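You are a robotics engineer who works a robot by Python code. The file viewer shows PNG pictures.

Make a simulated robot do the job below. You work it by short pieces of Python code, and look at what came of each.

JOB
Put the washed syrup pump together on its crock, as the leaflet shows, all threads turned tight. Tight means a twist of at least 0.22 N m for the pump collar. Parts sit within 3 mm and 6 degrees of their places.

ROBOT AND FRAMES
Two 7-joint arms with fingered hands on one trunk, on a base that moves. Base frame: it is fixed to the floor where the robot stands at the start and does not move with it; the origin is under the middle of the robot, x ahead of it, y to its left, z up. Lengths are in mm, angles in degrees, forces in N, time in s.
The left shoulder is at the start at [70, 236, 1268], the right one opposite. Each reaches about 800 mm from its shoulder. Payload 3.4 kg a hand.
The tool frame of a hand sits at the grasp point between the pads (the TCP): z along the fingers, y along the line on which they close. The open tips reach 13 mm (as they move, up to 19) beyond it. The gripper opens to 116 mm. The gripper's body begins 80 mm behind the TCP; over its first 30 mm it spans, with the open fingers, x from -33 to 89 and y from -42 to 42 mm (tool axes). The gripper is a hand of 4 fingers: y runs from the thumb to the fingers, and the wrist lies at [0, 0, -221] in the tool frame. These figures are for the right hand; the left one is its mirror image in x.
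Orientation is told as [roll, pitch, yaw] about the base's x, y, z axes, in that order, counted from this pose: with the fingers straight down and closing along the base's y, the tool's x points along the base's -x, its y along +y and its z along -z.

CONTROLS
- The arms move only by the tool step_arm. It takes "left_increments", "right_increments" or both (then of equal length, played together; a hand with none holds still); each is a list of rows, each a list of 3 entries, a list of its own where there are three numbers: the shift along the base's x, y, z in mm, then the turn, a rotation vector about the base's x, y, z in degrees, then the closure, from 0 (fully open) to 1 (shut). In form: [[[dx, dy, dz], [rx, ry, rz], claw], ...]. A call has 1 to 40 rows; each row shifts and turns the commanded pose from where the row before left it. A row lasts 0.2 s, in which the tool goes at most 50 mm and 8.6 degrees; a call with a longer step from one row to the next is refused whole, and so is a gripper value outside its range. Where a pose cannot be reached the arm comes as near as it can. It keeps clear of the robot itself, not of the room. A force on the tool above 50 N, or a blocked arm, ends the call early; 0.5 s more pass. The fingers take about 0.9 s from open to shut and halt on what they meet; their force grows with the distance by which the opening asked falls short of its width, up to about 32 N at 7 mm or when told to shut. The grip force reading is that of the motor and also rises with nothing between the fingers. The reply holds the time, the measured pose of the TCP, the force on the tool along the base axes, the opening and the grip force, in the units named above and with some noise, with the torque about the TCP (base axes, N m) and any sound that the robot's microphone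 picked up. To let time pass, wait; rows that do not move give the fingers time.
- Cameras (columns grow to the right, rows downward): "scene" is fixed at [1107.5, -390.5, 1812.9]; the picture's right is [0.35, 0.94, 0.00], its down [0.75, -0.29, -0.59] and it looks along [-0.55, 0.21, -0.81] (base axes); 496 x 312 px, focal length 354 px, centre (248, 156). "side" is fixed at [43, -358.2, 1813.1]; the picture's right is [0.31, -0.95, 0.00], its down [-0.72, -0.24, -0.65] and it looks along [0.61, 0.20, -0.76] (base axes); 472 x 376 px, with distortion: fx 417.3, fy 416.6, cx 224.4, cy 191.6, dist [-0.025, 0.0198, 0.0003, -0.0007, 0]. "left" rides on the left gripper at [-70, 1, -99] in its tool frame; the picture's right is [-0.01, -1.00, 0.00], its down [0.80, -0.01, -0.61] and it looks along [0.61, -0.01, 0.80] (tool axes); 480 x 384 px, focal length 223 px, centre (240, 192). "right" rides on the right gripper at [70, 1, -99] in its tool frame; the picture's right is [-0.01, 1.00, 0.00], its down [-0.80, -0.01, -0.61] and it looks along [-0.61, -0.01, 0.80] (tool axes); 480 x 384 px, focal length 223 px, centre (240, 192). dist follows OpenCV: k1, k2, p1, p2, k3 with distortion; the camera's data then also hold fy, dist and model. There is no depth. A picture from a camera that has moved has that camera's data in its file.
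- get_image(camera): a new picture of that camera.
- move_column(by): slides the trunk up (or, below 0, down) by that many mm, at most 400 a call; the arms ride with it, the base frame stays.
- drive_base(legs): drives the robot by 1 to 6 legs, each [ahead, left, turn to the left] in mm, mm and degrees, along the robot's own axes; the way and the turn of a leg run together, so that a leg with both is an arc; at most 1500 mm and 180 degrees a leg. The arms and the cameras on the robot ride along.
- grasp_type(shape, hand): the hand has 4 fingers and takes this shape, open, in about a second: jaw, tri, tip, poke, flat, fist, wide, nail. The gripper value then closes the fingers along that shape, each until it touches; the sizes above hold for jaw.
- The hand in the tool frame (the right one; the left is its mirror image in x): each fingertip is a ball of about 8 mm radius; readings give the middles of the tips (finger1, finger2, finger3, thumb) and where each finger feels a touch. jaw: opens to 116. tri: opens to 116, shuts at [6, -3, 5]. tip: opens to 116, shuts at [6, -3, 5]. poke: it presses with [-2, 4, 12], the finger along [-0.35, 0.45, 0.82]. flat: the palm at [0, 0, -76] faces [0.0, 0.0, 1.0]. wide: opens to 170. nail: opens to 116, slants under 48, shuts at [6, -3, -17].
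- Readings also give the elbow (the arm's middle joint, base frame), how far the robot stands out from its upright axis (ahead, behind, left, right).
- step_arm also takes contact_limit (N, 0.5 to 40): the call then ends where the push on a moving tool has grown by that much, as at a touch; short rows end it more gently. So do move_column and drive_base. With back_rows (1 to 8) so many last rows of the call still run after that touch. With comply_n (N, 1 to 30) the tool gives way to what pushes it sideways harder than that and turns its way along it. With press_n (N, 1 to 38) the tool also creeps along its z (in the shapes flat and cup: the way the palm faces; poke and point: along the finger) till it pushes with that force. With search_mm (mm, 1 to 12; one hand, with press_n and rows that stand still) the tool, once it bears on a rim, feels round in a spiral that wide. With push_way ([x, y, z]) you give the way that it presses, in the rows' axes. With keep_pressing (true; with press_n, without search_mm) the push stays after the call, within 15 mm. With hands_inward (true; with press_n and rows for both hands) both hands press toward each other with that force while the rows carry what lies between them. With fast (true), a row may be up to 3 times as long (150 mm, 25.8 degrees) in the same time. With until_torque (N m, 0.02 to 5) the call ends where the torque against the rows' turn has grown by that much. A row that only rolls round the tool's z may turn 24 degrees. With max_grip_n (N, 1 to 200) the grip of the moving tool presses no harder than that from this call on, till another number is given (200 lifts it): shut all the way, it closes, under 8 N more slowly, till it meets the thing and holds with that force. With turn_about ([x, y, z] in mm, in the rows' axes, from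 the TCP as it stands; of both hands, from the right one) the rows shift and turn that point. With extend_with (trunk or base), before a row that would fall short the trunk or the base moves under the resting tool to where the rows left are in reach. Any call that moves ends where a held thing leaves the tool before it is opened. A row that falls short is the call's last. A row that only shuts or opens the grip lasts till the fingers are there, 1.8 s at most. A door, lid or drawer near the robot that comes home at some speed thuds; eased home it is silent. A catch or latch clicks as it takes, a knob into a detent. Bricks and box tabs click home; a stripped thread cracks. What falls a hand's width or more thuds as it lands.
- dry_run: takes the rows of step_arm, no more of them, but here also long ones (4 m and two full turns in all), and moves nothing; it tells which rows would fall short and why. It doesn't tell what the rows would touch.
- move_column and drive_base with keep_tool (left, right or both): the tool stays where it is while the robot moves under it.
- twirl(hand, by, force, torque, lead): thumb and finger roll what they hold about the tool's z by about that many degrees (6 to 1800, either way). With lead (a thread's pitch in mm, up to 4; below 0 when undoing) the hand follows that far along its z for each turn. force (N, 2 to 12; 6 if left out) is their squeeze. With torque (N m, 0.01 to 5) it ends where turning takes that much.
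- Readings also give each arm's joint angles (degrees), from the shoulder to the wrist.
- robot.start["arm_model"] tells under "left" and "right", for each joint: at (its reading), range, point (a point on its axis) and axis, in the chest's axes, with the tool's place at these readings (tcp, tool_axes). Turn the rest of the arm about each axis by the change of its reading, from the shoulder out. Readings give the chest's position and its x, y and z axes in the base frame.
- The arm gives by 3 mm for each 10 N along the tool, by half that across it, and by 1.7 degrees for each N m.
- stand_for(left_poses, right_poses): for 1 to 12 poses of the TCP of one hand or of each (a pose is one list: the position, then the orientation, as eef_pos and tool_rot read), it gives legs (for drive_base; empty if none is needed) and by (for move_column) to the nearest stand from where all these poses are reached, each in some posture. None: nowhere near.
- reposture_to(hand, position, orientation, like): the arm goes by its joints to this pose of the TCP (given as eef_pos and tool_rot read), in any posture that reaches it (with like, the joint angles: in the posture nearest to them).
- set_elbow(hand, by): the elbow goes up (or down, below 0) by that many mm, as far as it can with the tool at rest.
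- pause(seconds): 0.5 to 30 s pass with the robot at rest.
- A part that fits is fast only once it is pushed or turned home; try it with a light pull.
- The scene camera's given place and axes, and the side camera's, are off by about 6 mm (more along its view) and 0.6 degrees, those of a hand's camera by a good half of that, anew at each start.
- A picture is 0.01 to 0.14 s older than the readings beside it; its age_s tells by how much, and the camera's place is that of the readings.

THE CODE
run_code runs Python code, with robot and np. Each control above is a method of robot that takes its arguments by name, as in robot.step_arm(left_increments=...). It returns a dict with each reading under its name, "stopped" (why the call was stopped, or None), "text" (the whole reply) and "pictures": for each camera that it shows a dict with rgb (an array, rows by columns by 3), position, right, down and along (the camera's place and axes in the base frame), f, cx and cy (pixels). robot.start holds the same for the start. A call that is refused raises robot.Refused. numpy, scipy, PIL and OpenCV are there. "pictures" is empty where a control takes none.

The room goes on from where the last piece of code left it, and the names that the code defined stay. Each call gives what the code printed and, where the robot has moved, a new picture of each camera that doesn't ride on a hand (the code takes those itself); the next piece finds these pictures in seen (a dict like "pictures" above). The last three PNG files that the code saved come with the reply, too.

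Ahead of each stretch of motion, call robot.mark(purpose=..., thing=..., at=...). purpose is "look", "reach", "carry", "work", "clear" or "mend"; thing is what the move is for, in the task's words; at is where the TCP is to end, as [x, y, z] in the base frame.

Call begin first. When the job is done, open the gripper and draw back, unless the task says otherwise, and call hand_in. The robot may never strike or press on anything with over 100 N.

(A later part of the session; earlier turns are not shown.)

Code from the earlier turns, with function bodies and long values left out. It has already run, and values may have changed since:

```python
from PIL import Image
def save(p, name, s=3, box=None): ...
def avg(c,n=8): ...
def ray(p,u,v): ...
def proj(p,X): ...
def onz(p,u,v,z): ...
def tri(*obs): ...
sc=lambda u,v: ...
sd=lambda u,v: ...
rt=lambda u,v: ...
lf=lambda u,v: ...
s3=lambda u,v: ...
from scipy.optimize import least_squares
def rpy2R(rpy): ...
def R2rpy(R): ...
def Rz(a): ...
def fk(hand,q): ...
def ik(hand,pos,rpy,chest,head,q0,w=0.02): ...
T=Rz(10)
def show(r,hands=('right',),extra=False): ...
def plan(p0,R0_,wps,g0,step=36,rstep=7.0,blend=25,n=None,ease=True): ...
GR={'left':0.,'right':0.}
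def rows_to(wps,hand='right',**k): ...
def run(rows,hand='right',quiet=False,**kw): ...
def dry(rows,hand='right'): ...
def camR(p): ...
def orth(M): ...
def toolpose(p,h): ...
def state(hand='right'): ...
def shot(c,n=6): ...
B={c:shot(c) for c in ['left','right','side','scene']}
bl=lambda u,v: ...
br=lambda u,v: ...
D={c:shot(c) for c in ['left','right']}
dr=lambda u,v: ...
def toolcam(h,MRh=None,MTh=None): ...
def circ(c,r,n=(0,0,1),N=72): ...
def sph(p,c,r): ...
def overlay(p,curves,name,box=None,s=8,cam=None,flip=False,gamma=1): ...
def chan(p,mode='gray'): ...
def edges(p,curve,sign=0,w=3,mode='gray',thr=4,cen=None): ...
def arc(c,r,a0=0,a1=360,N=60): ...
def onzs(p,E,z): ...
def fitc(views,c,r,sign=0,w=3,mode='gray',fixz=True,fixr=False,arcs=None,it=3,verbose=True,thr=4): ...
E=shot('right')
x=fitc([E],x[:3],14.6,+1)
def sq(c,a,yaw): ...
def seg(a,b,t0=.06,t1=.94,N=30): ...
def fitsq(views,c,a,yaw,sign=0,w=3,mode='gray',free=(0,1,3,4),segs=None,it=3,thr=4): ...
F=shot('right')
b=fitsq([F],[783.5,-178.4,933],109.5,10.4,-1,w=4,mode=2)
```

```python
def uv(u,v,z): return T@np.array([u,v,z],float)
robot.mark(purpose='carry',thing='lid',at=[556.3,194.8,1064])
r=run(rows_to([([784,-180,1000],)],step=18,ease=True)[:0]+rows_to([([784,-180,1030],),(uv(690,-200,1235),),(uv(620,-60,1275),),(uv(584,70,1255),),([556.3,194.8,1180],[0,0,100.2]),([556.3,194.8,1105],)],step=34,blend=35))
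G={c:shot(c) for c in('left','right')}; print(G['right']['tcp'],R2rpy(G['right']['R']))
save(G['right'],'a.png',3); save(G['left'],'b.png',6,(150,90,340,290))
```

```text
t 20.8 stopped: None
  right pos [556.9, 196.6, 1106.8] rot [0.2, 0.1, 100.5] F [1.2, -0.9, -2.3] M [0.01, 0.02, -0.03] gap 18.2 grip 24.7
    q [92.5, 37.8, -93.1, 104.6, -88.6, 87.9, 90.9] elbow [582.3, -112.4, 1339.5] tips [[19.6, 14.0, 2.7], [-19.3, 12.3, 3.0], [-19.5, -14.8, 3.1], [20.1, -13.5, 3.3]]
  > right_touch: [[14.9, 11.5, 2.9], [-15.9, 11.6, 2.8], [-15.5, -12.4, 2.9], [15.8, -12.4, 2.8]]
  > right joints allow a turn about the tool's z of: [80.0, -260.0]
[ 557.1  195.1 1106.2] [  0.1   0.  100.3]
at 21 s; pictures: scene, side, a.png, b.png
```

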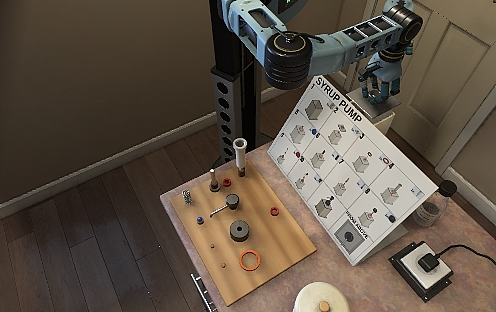

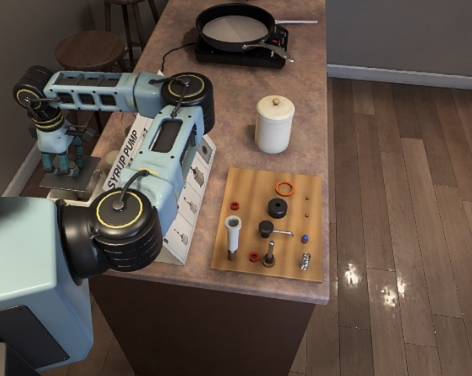

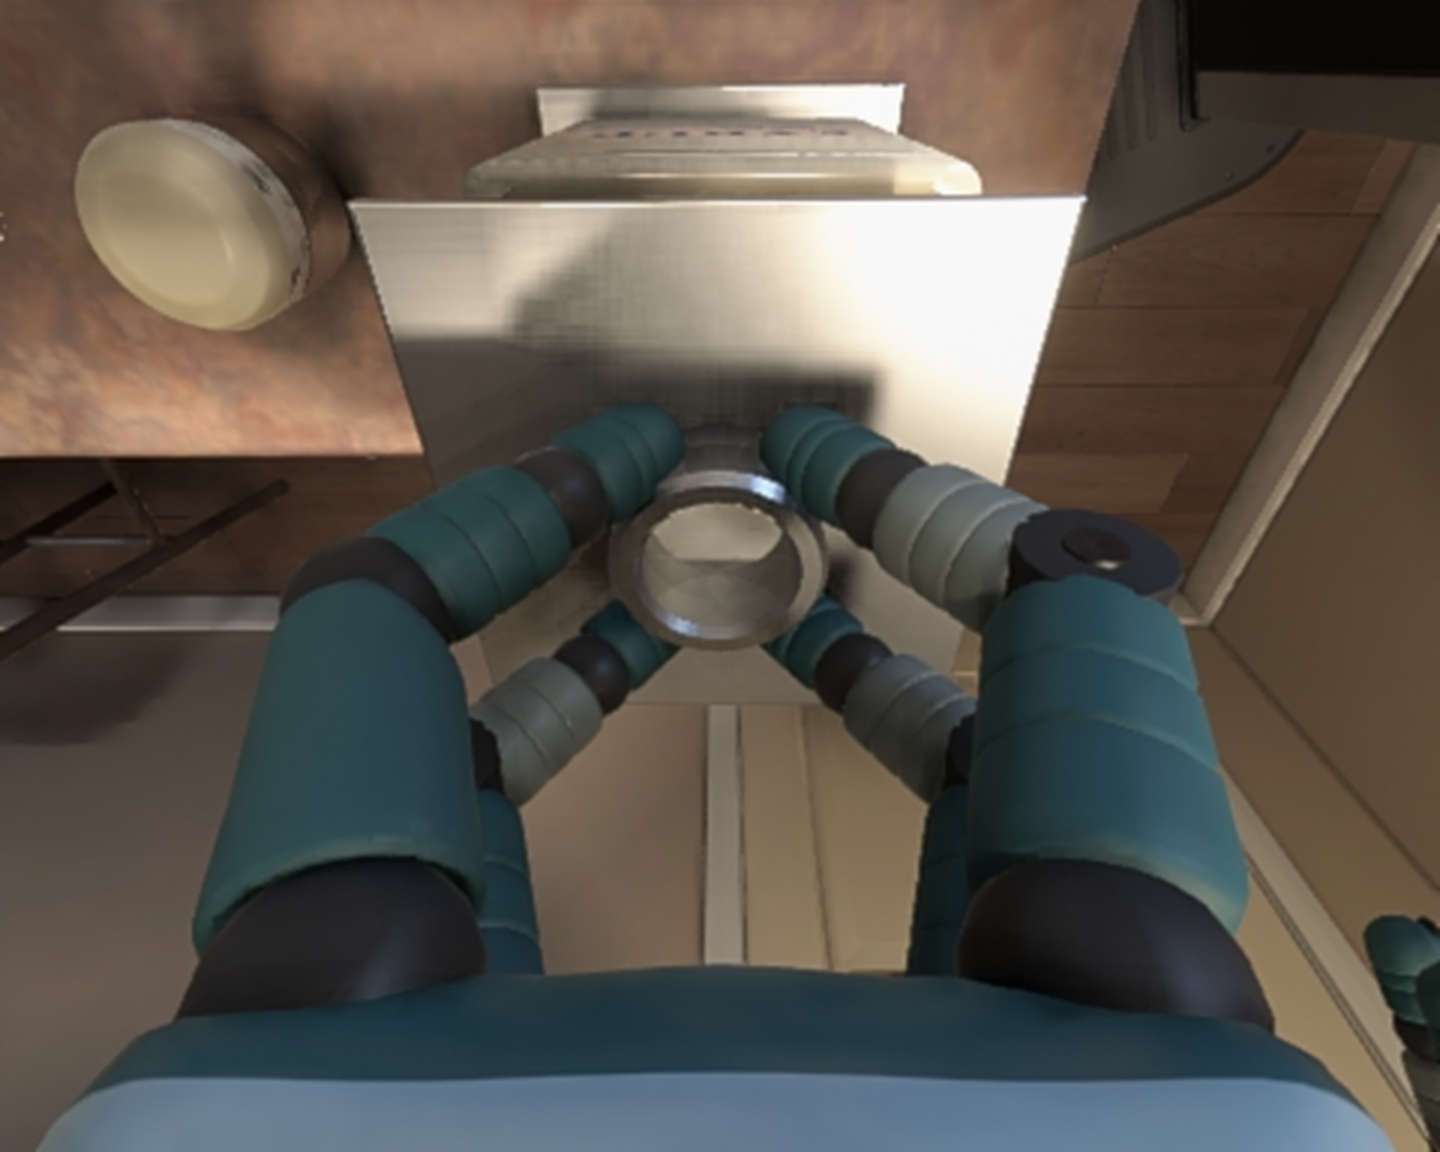

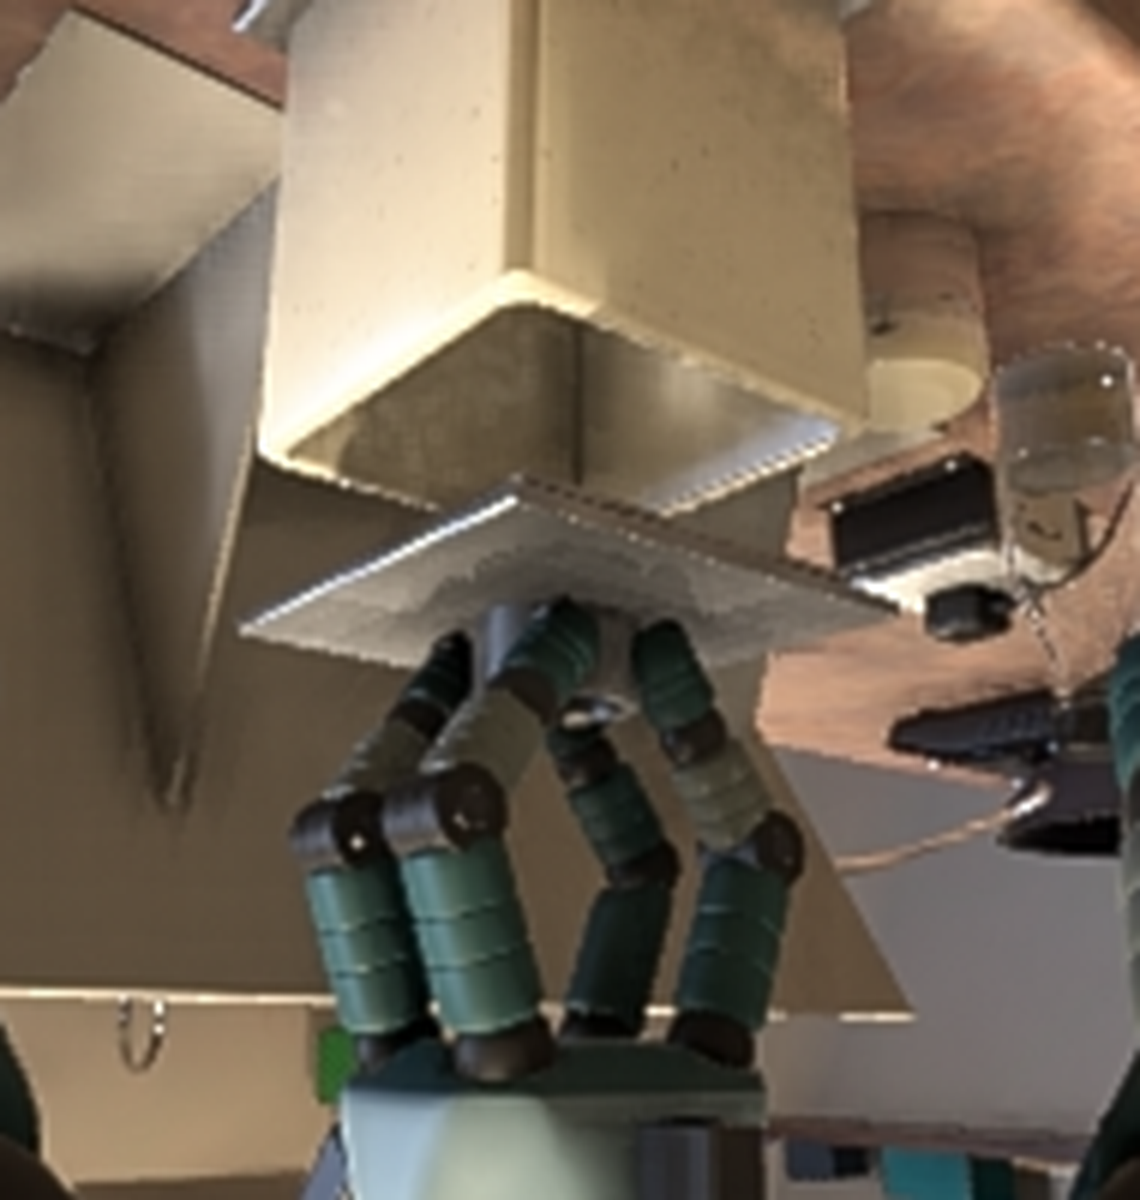

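```python
gl=G['left']; gr=G['right']
def savef(p,name,s,box,gamma=1):
    a=(255*(p['rgb']/255.)**gamma).astype(np.uint8)
    im=Image.fromarray(a).crop(box); im.resize((im.width*s,im.height*s),Image.BICUBIC).rotate(180).save(name)
# inner rim edge in the empty-crock views
ci=fitsq([D['left']],[556.3,194.8,1047],100,10.2,+1,w=3,free=(0,1,2,4))
ci2=fitsq([B['left']],[556.3,194.8,1047],100,10.2,+1,w=2.5,free=(0,1,3,4))
ci3=fitsq([B['right']],[556.3,194.8,1047],100,10.2,+1,w=2,free=(0,1,3,4))
ci4=fitsq([B['left'],D['left']],[556.3,194.8,1047],100,10.2,+1,w=2.5,free=(0,1,2,3,4))
co=fitsq([B['left']],[556.3,194.8,1047],110,10.2,-1,w=2,free=(0,1,3,4))
li=fitsq([gr],[556.8,196.4,1091],110,10.3,-1,w=3,mode=2,free=(0,1,2,4))
overlay(gl,[sq(ci4[:3],ci4[3],ci4[4]),sq(ci4[:3],110,ci4[4]),sq(li[:3],110,li[4])],'a.png')
overlay(gr,[sq(ci4[:3],ci4[3],ci4[4]),sq(ci4[:3],110,ci4[4]),sq(li[:3],110,li[4])],'b.png',(140,20,340,80),7)
overlay(D['left'],[sq(ci4[:3],ci4[3],ci4[4]),sq(ci4[:3],110,ci4[4])],'c.png')
```

```text
square c=(569.29 185.50 1039.33) a=100.00 yaw=9.70 n=114 rms=0.11
square c=(556.22 194.19 1047.00) a=95.97 yaw=9.74 n=128 rms=0.06
square c=(554.82 194.76 1047.00) a=97.55 yaw=10.22 n=132 rms=0.15
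square c=(556.53 194.70 1046.91) a=95.60 yaw=9.78 n=244 rms=0.48
square c=(556.77 194.39 1047.00) a=108.42 yaw=9.72 n=132 rms=0.09
square c=(556.60 196.30 1091.32) a=110.00 yaw=10.27 n=80 rms=0.22
a.png box (173, 121, 313, 221) s 8
b.png box (140, 20, 340, 80) s 7
c.png box (174, 119, 310, 195) s 8
at 21 s; pictures: a.png, b.png, c.png
```

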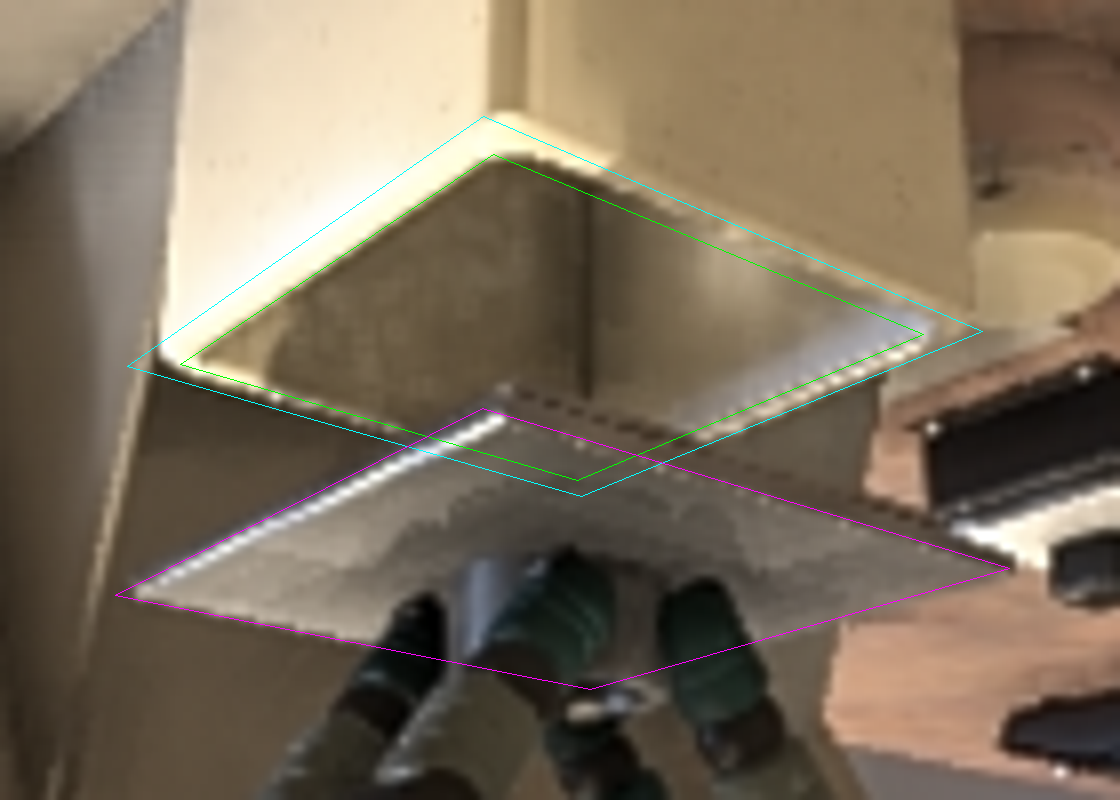

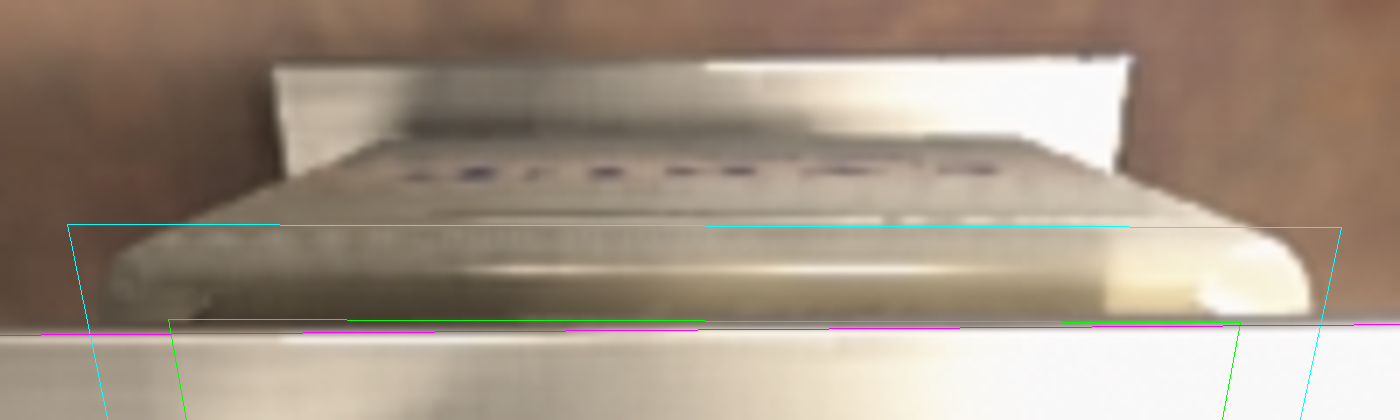

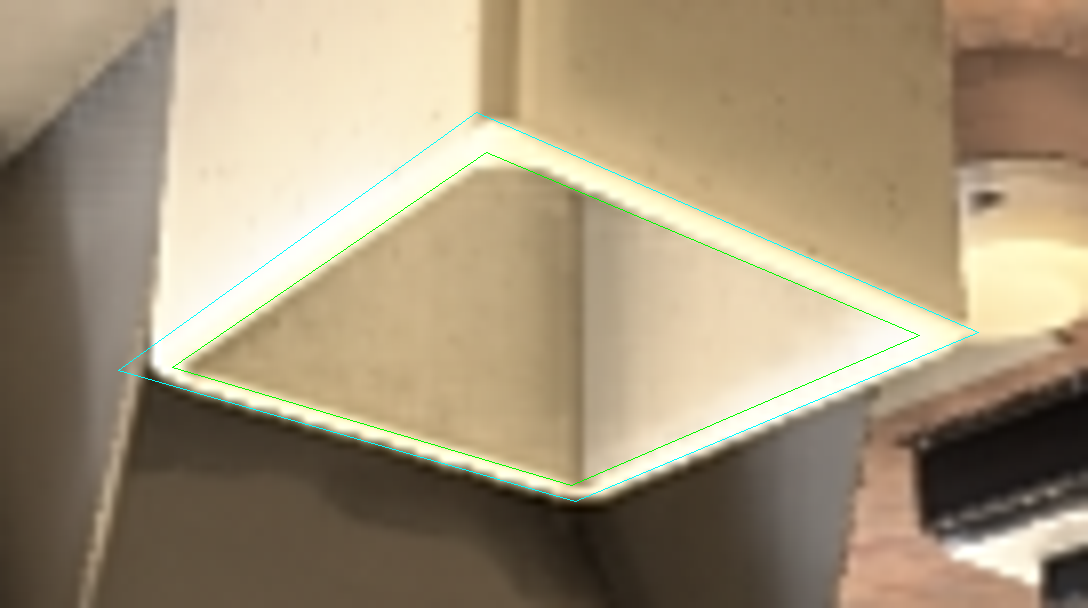

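```python
Z3=[0,0,0]
def rel(d,n=1,rot=Z3,g=None,hand='right'):
    return [[(np.array(d,float)/n).tolist(),(np.array(rot,float)/n).tolist(),GR[hand] if g is None else g] for i in range(n)]
r=run(rel([-.3,-2.2,-20],4)+rel([0,0,-28],8),contact_limit=5)
H={c:shot(c) for c in('left','right')}; print(H['right']['tcp'],R2rpy(H['right']['R']))
save(H['right'],'a.png',3); savef(H['left'],'b.png',8,(170,100,320,230))
```

```text
t 23.8 stopped: stopped in row 12 (right hand): the force on the tool changed by as much as was asked; the commanded pose now lies on the row's line, as far along as the tool got
  right pos [556.7, 194.2, 1064.6] rot [0.1, 0.2, 100.3] F [-0.6, 2.1, -0.6] M [-0.06, -0.05, -0.06] gap 18.1 grip 24.6
    q [88.5, 37.7, -95.6, 104.5, -93.0, 84.0, 91.2] elbow [586.9, -108.7, 1319.5] tips [[19.6, 14.0, 2.7], [-19.3, 12.3, 3.0], [-19.5, -14.8, 3.1], [19.2, -13.4, 2.3]]
  > right_touch: [[15.0, 12.7, 2.7], [-15.2, 11.0, 3.3], [-15.5, -11.6, 2.9], [16.6, -12.4, 3.1]]
  > right joints allow a turn about the tool's z of: [80.0, -260.0]
  > stopped in row 12 (right hand): the force on the tool changed by as much as was asked; the commanded pose now lies on the row's line, as far along as the tool got
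[ 555.6  194.2 1066.4] [ -0.1   0.1 100.3]
at 24 s; pictures: scene, side, a.png, b.png
```

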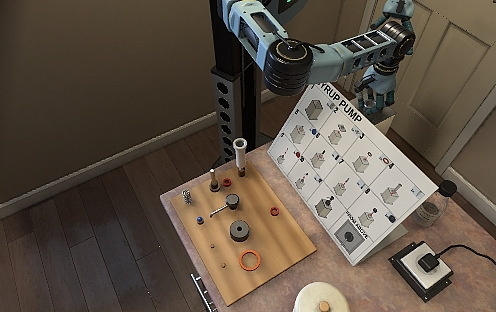

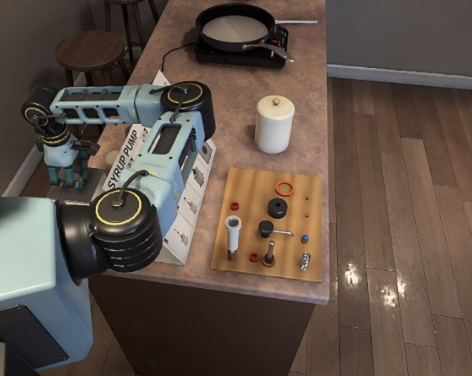

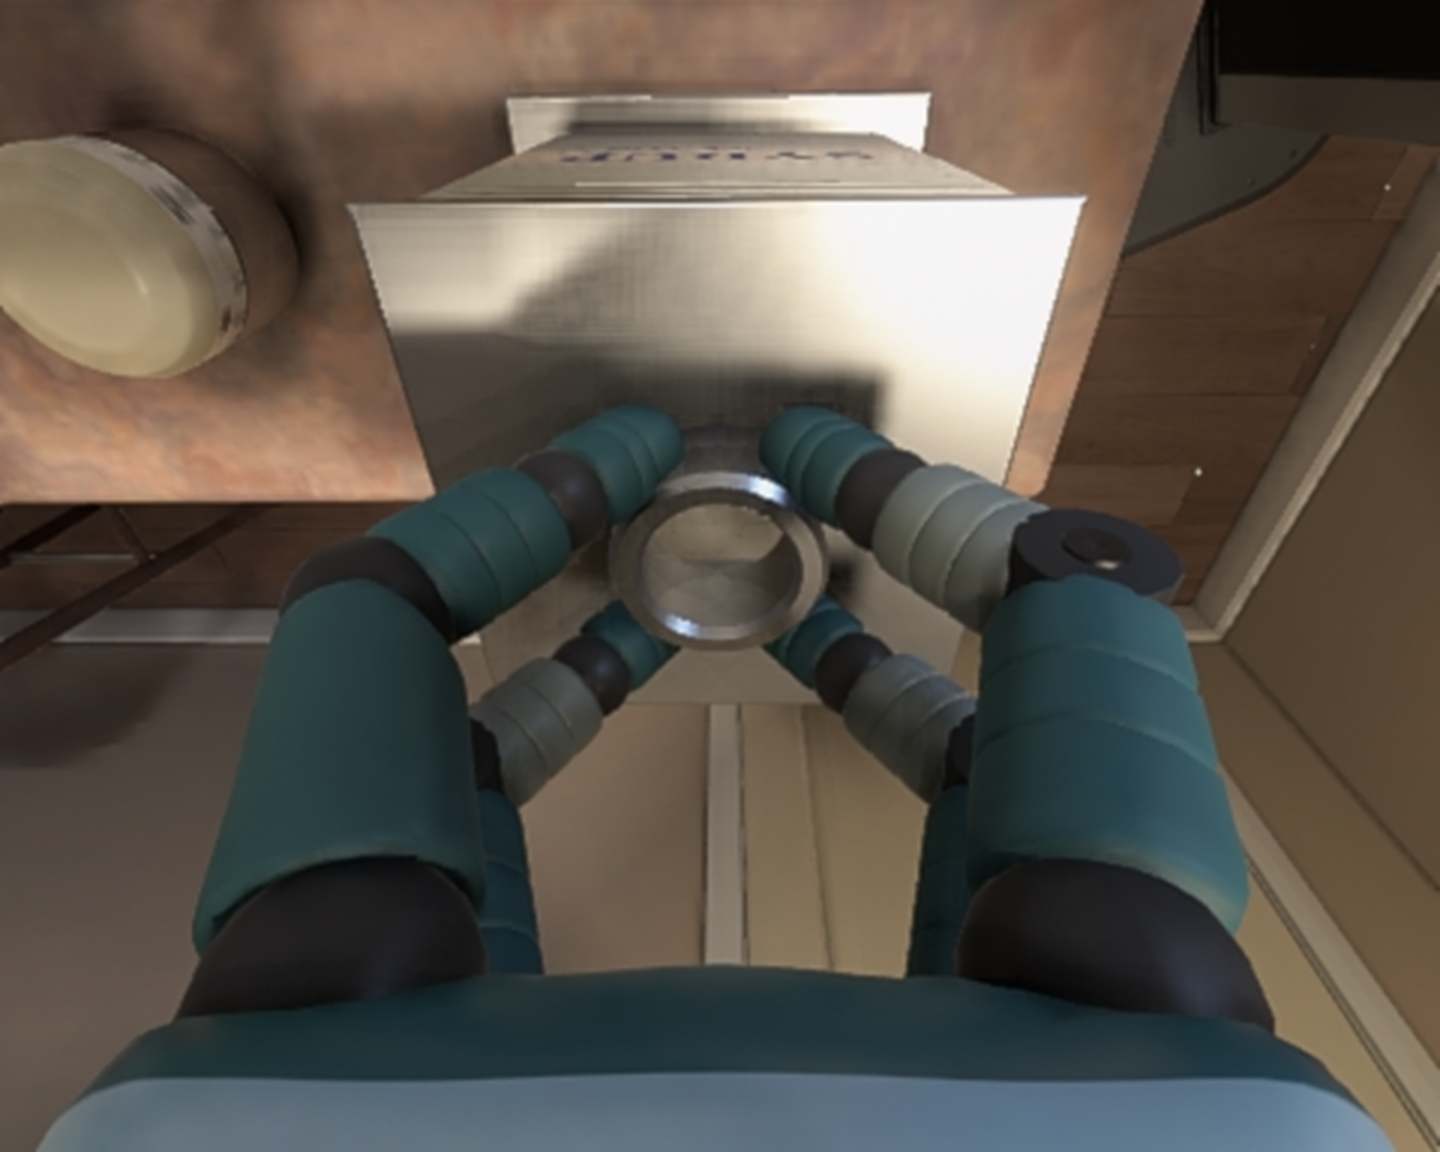

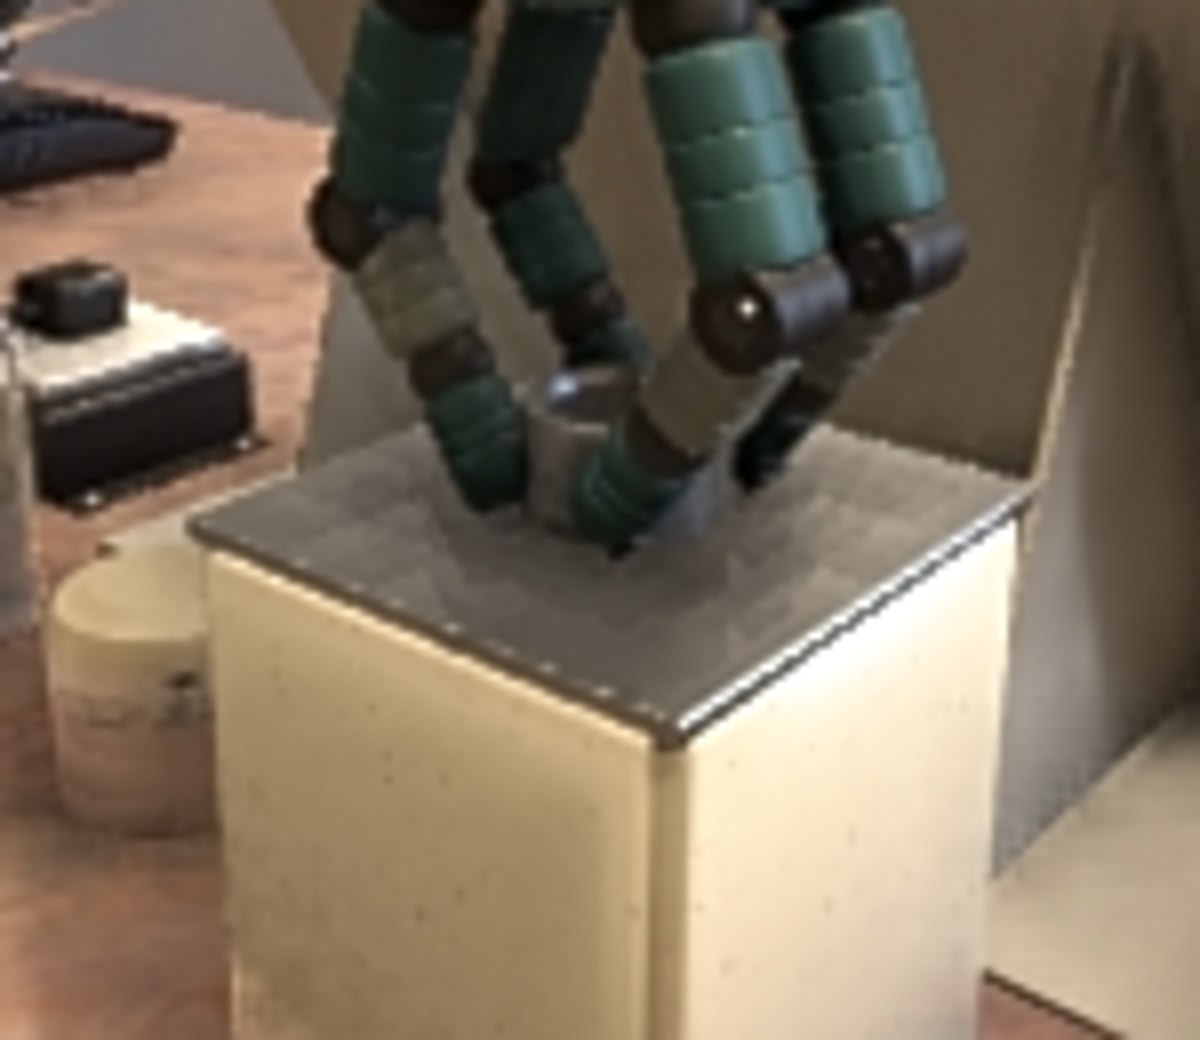

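```python
AX=np.array([556.2,194.2,0])
robot.mark(purpose='clear',thing='lid',at=[556.2,194.2,1130])
r=run(rel(Z3,1,g=.5),quiet=True)
robot.mark(purpose='reach',thing='gasket',at=[808,-278,990])
r=run(rows_to([(AX+[0,0,1215],),(uv(600,0,1255),[0,0,108]),(uv(670,-190,1215),[0,0,125]),([806,-276,1060],[0,0,145],.36),([808,-278,990],)],step=38,blend=35))
I1=shot('right'); print(I1['tcp'],R2rpy(I1['R']))
save(I1,'a.png',3)
L1=shot('left'); savef(L1,'b.png',8,(170,100,320,230))
```

```text
t 31.0 stopped: None
  right pos [807.0, -278.5, 989.1] rot [-0.2, 0.3, 145.3] F [-0.8, -0.4, -0.6] M [0.02, -0.01, -0.01] gap 75.3 grip 0.1
    q [70.6, 81.1, -92.1, 58.6, -81.1, 69.9, -44.6] elbow [514.5, -305.2, 1308.9] tips [[19.2, 45.1, 6.0], [-19.1, 45.7, 4.6], [-19.1, -44.5, 4.9], [19.5, -44.6, 4.5]]
  > right joints allow a turn about the tool's z of: [210.0, -120.0]
[ 807.  -279.6  989.4] [ -0.3   0.1 145.1]
at 31 s; pictures: scene, side, a.png, b.png
```

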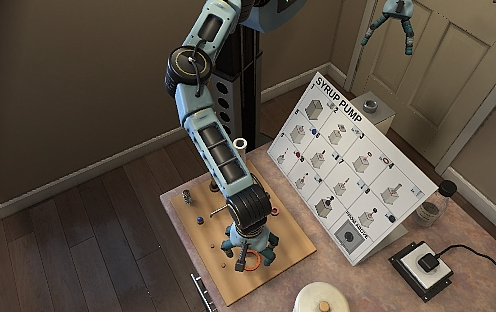

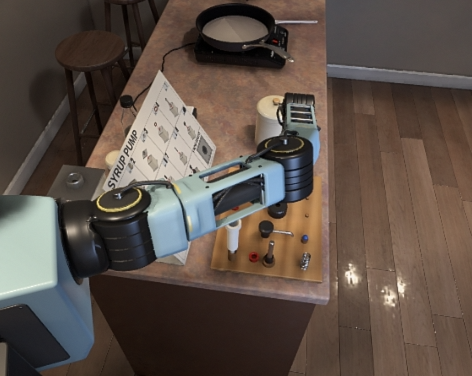

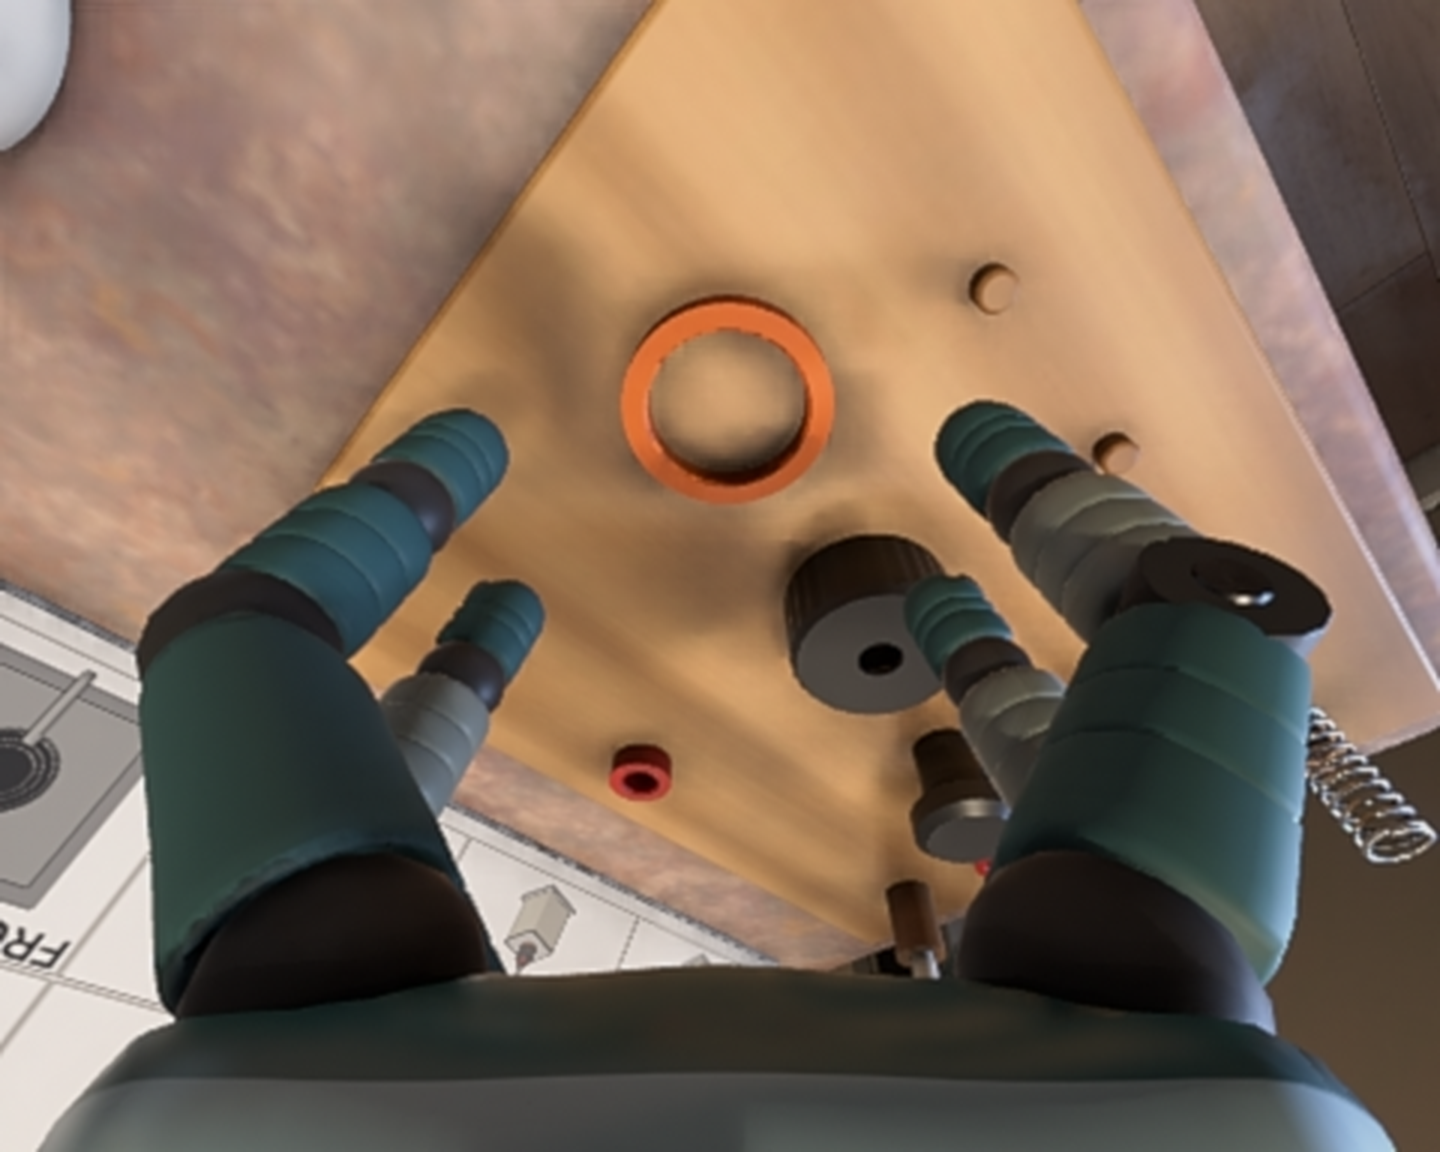

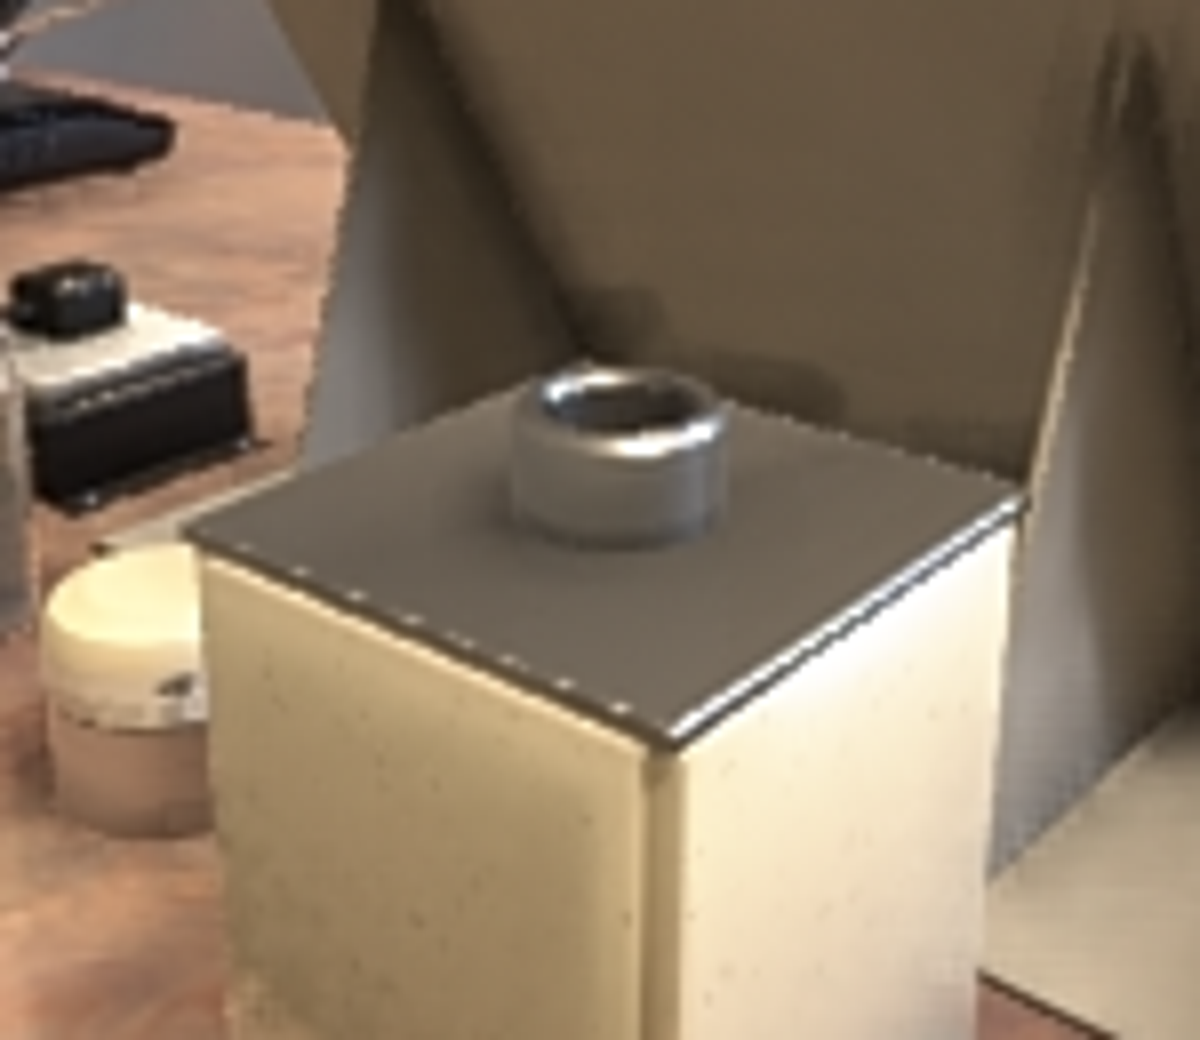

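```python
i1=lambda u,v:(I1,u/3,v/3)
print(tri(i1(728,404),br(50,306),rt(527,655)))
print('collar',tri(i1(880,660),dr(912,8),br(41,229)))
print('red',tri(i1(640,778),dr(866,378),br(217,279)))
print('peg',tri(i1(997,292),rt(470,648)))
for z in (922,925,928):
    c=onz(*i1(728,404),z)
    x=fitc([I1],c,26,-1,mode='rb',arcs=[[(70,220)]],w=4)
    x=fitc([I1],c,19.5,+1,mode='red',arcs=[[(-110,40)]],w=4)
xo=fitc([I1,D['right'],B['right']],onz(*i1(728,404),925),26,-1,mode='red',fixz=False)
c=onz(*i1(728,405),925)
overlay(I1,[circ(c,26),circ(c,20),circ(c-[0,0,5],26),circ(c-[0,0,5],20)],'a.png')
```

```text
(array([ 808.1, -279. ,  925.8]), array([3.3, 2.8, 3.5]))
collar (array([ 727.6, -276.8,  949.1]), array([2.7, 1.1, 1.6]))
red (array([ 704.6, -166.9,  930.5]), array([2. , 0.4, 1.7]))
peg (array([ 793.1, -345.7,  924.2]), array([2.7, 2.7]))
circle c=(803.70 -279.62 922.00) r=28.06  n=[30] rms=0.14px
circle c=(803.79 -279.84 922.00) r=20.95  n=[30] rms=0.11px
circle c=(804.77 -280.36 925.00) r=27.54  n=[30] rms=0.15px
circle c=(804.86 -280.57 925.00) r=20.58  n=[30] rms=0.11px
circle c=(805.84 -281.08 928.00) r=27.02  n=[30] rms=0.15px
circle c=(805.95 -281.30 928.00) r=20.20  n=[30] rms=0.13px
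circle c=(806.15 -281.35 929.26) r=26.78  n=[72, 10, 36] rms=0.23px
a.png box (194, 83, 290, 178) s 12
at 31 s; pictures: a.png
```

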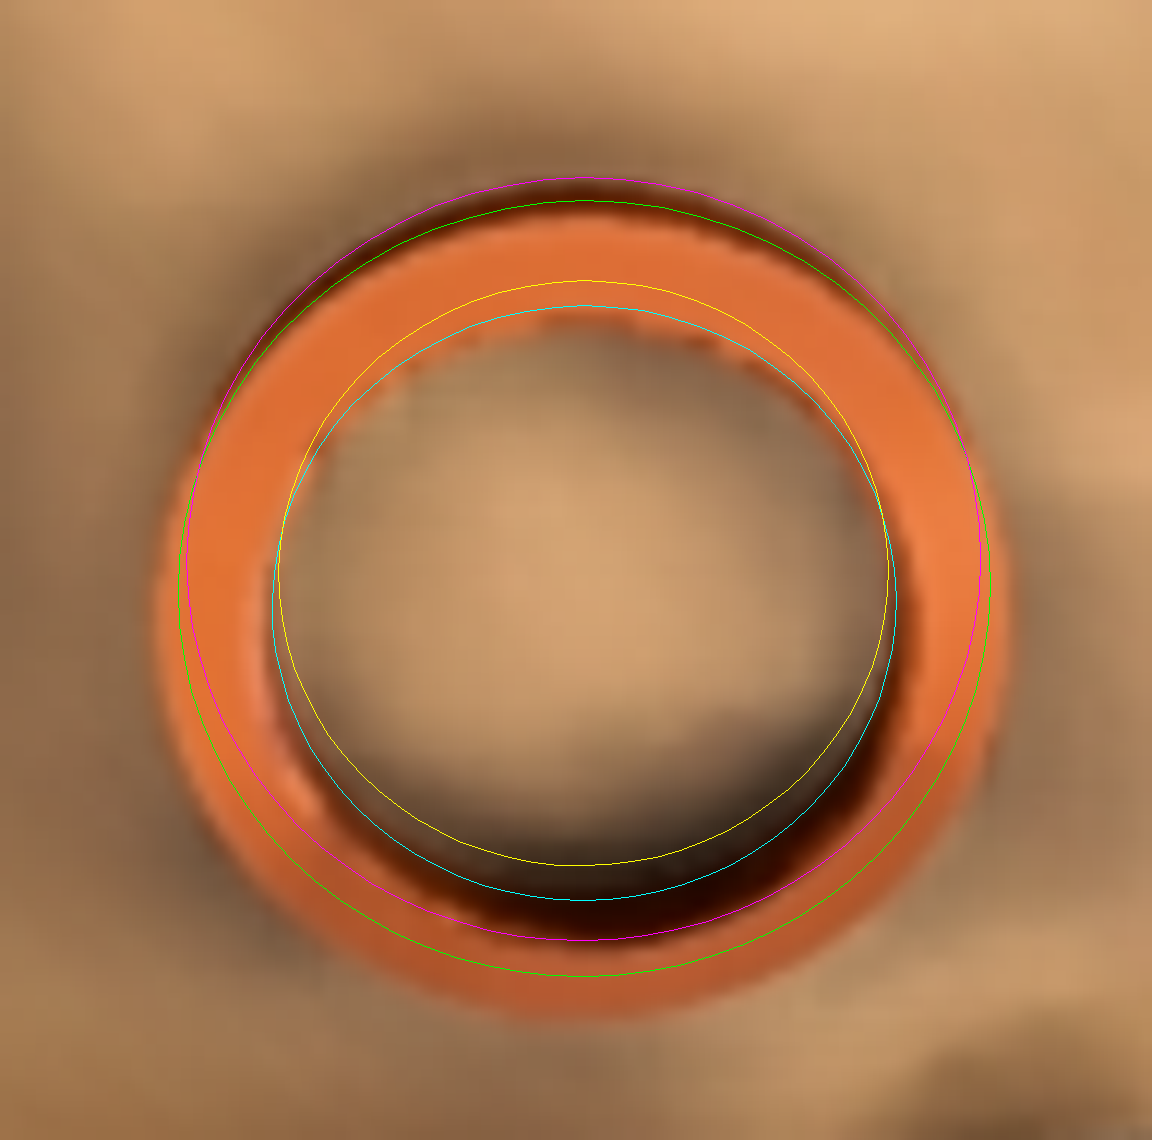

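```python
r=run(rows_to([([807,-281.8,944],[0,0,145],.5)],step=22),quiet=True)
r=run(rel([0,0,-16],7)+rel([0,0,0.8],1),contact_limit=2.5,back_rows=1)
J=shot('right'); print(J['tcp'],R2rpy(J['R']))
save(J,'a.png',3)
x=fitc([J],[806,-281.2,928],27,-1,mode='red',fixr=True,fixz=False,w=4); print(J['R'].T@(x[:3]-J['tcp']))
```

```text
t 35.1 stopped: None
  right pos [807.8, -279.0, 936.5] rot [0.3, 0.2, 144.8] F [-0.1, 0.1, 0.1] M [-0.01, 0.0, 0.01] gap 58.0 grip 0.1
    q [62.2, 75.1, -90.5, 50.7, -77.6, 64.5, -47.4] elbow [527.3, -285.4, 1285.7] tips [[19.1, 38.2, 5.3], [-18.7, 36.4, 3.4], [-18.5, -36.8, 4.5], [18.6, -37.3, 4.1]]
  > right_touch: [-, -, [-19.6, -41.2, 14.3], -]
  > right joints allow a turn about the tool's z of: [220.0, -120.0]
  > a touch in row 6; it went on from row 8
[ 807.9 -279.4  936.6] [  0.2   0.  144.8]
circle c=(805.81 -279.86 928.32) r=27.00  n=[72] rms=0.15px
[-1.5  1.5  8.3]
at 35 s; pictures: scene, side, a.png
```

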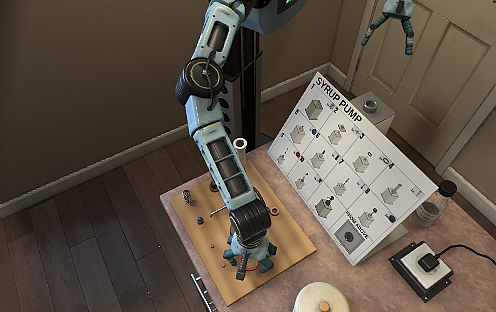

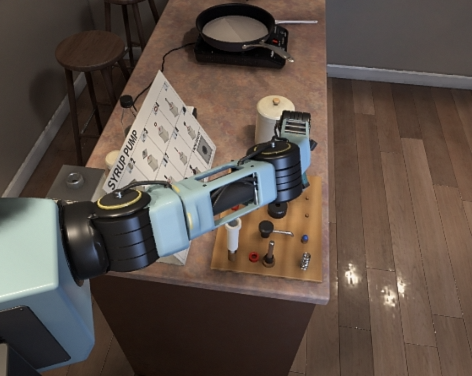

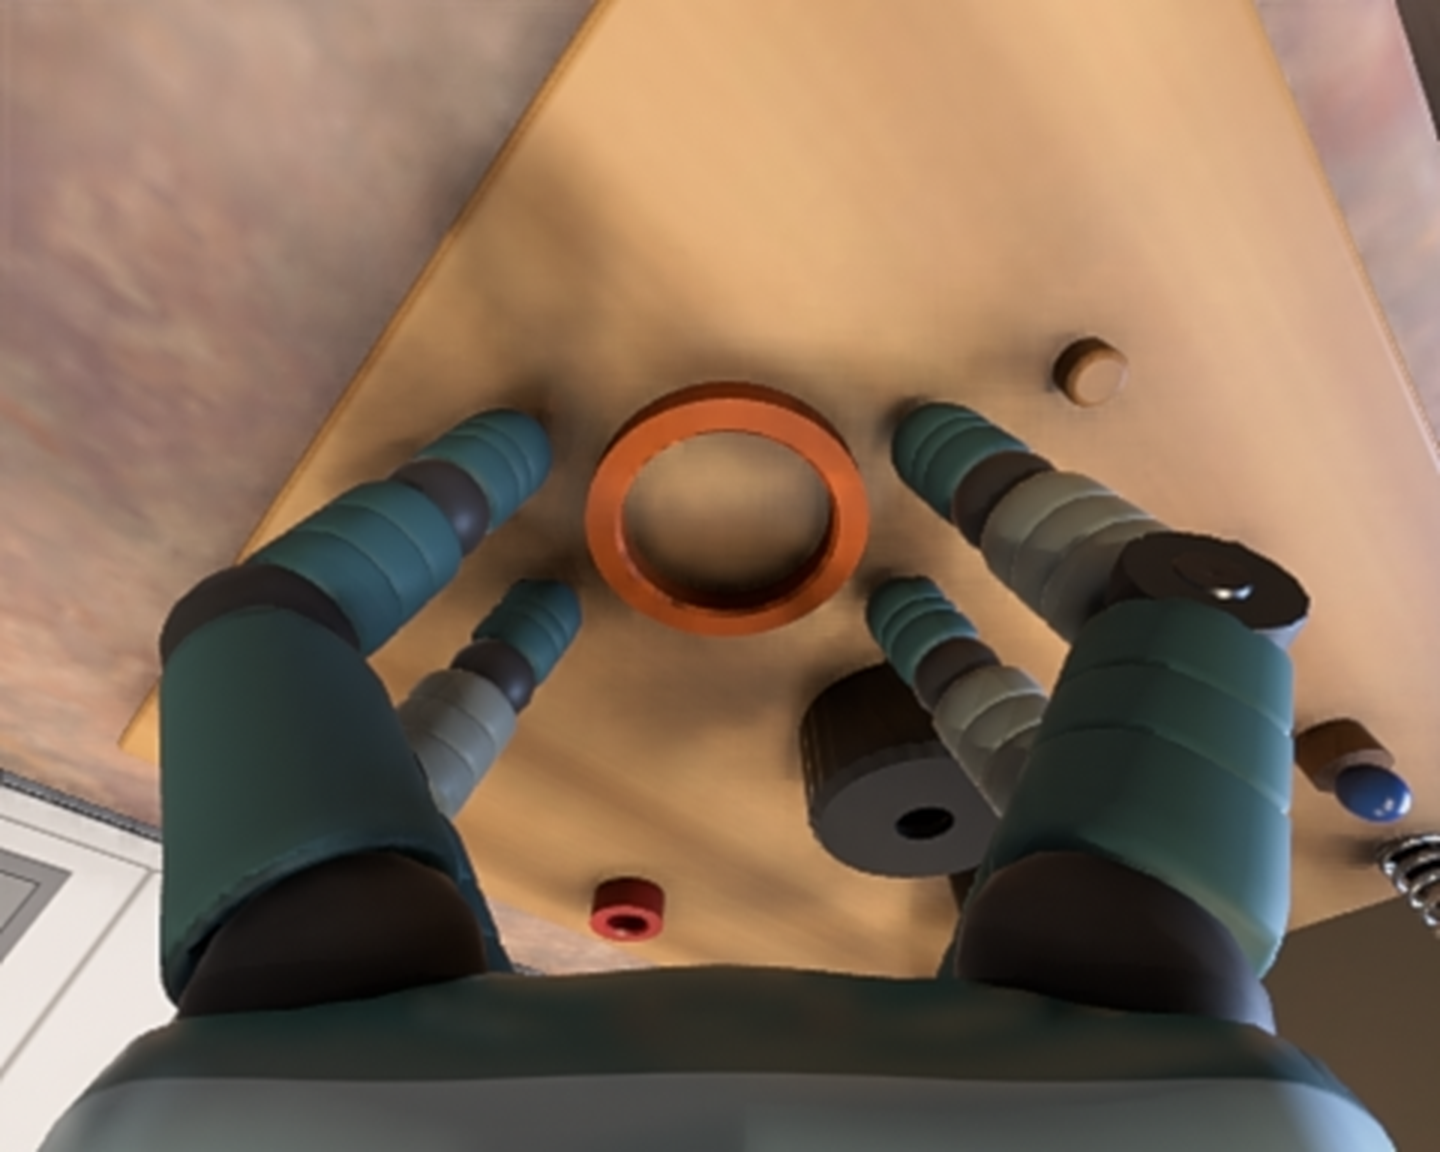

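```python
r=run(rel(J['R']@[0,1.0,0.5],1)+rel(Z3,1,g=1.),max_grip_n=8)
robot.mark(purpose='carry',thing='gasket',at=[556.2,194.2,1066])
r=run(rel([0,0,6],1)+rel([0,0,24],2))
K=shot('right'); print(K['tcp'],R2rpy(K['R']))
save(K,'a.png',3)
x=fitc([K],K['tcp']+K['R']@[-1.4,0,8],27,-1,mode='red',fixr=True,fixz=False,w=4); print(K['R'].T@(x[:3]-K['tcp']))
```

```text
t 36.6 stopped: None
  right pos [807.0, -279.8, 938.5] rot [0.3, 0.3, 144.8] F [1.9, 0.2, 4.4] M [0.01, 0.02, 0.08] gap 35.8 grip 5.0
    q [62.2, 75.4, -90.5, 51.0, -77.7, 64.5, -47.4] elbow [526.5, -287.7, 1286.0] tips [[19.2, 24.7, 4.4], [-19.0, 24.8, 3.6], [-19.7, -24.7, 4.3], [18.6, -25.4, 4.5]]
  > right_touch: [[15.1, 21.3, 7.5], [-16.1, 20.9, 8.1], [-15.1, -21.1, 7.0], [16.2, -20.3, 7.0]]
  > right joints allow a turn about the tool's z of: [220.0, -120.0]
t 37.9 stopped: None
  right pos [807.1, -280.4, 966.0] rot [0.3, 0.1, 144.8] F [-0.2, -0.9, -0.1] M [0.0, -0.03, 0.0] gap 28.4 grip 5.6
    q [65.5, 79.1, -89.1, 55.9, -80.8, 68.4, -45.1] elbow [518.0, -296.2, 1298.1] tips [[18.9, 21.0, 3.8], [-19.0, 20.4, 4.0], [-19.1, -21.2, 4.4], [19.0, -20.8, 4.4]]
  > right_touch: [[13.5, 22.8, 12.6], [-13.6, 20.4, 13.2], [-14.1, -22.3, 12.2], [14.0, -21.6, 13.1]]
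  > right joints allow a turn about the tool's z of: [210.0, -120.0]
[ 808.8 -280.2  966.6] [  0.2   0.1 144.7]
circle c=(807.06 -279.55 951.83) r=27.00  n=[31] rms=0.47px
[-1.8  0.4 14.8]
at 38 s; pictures: scene, side, a.png
```

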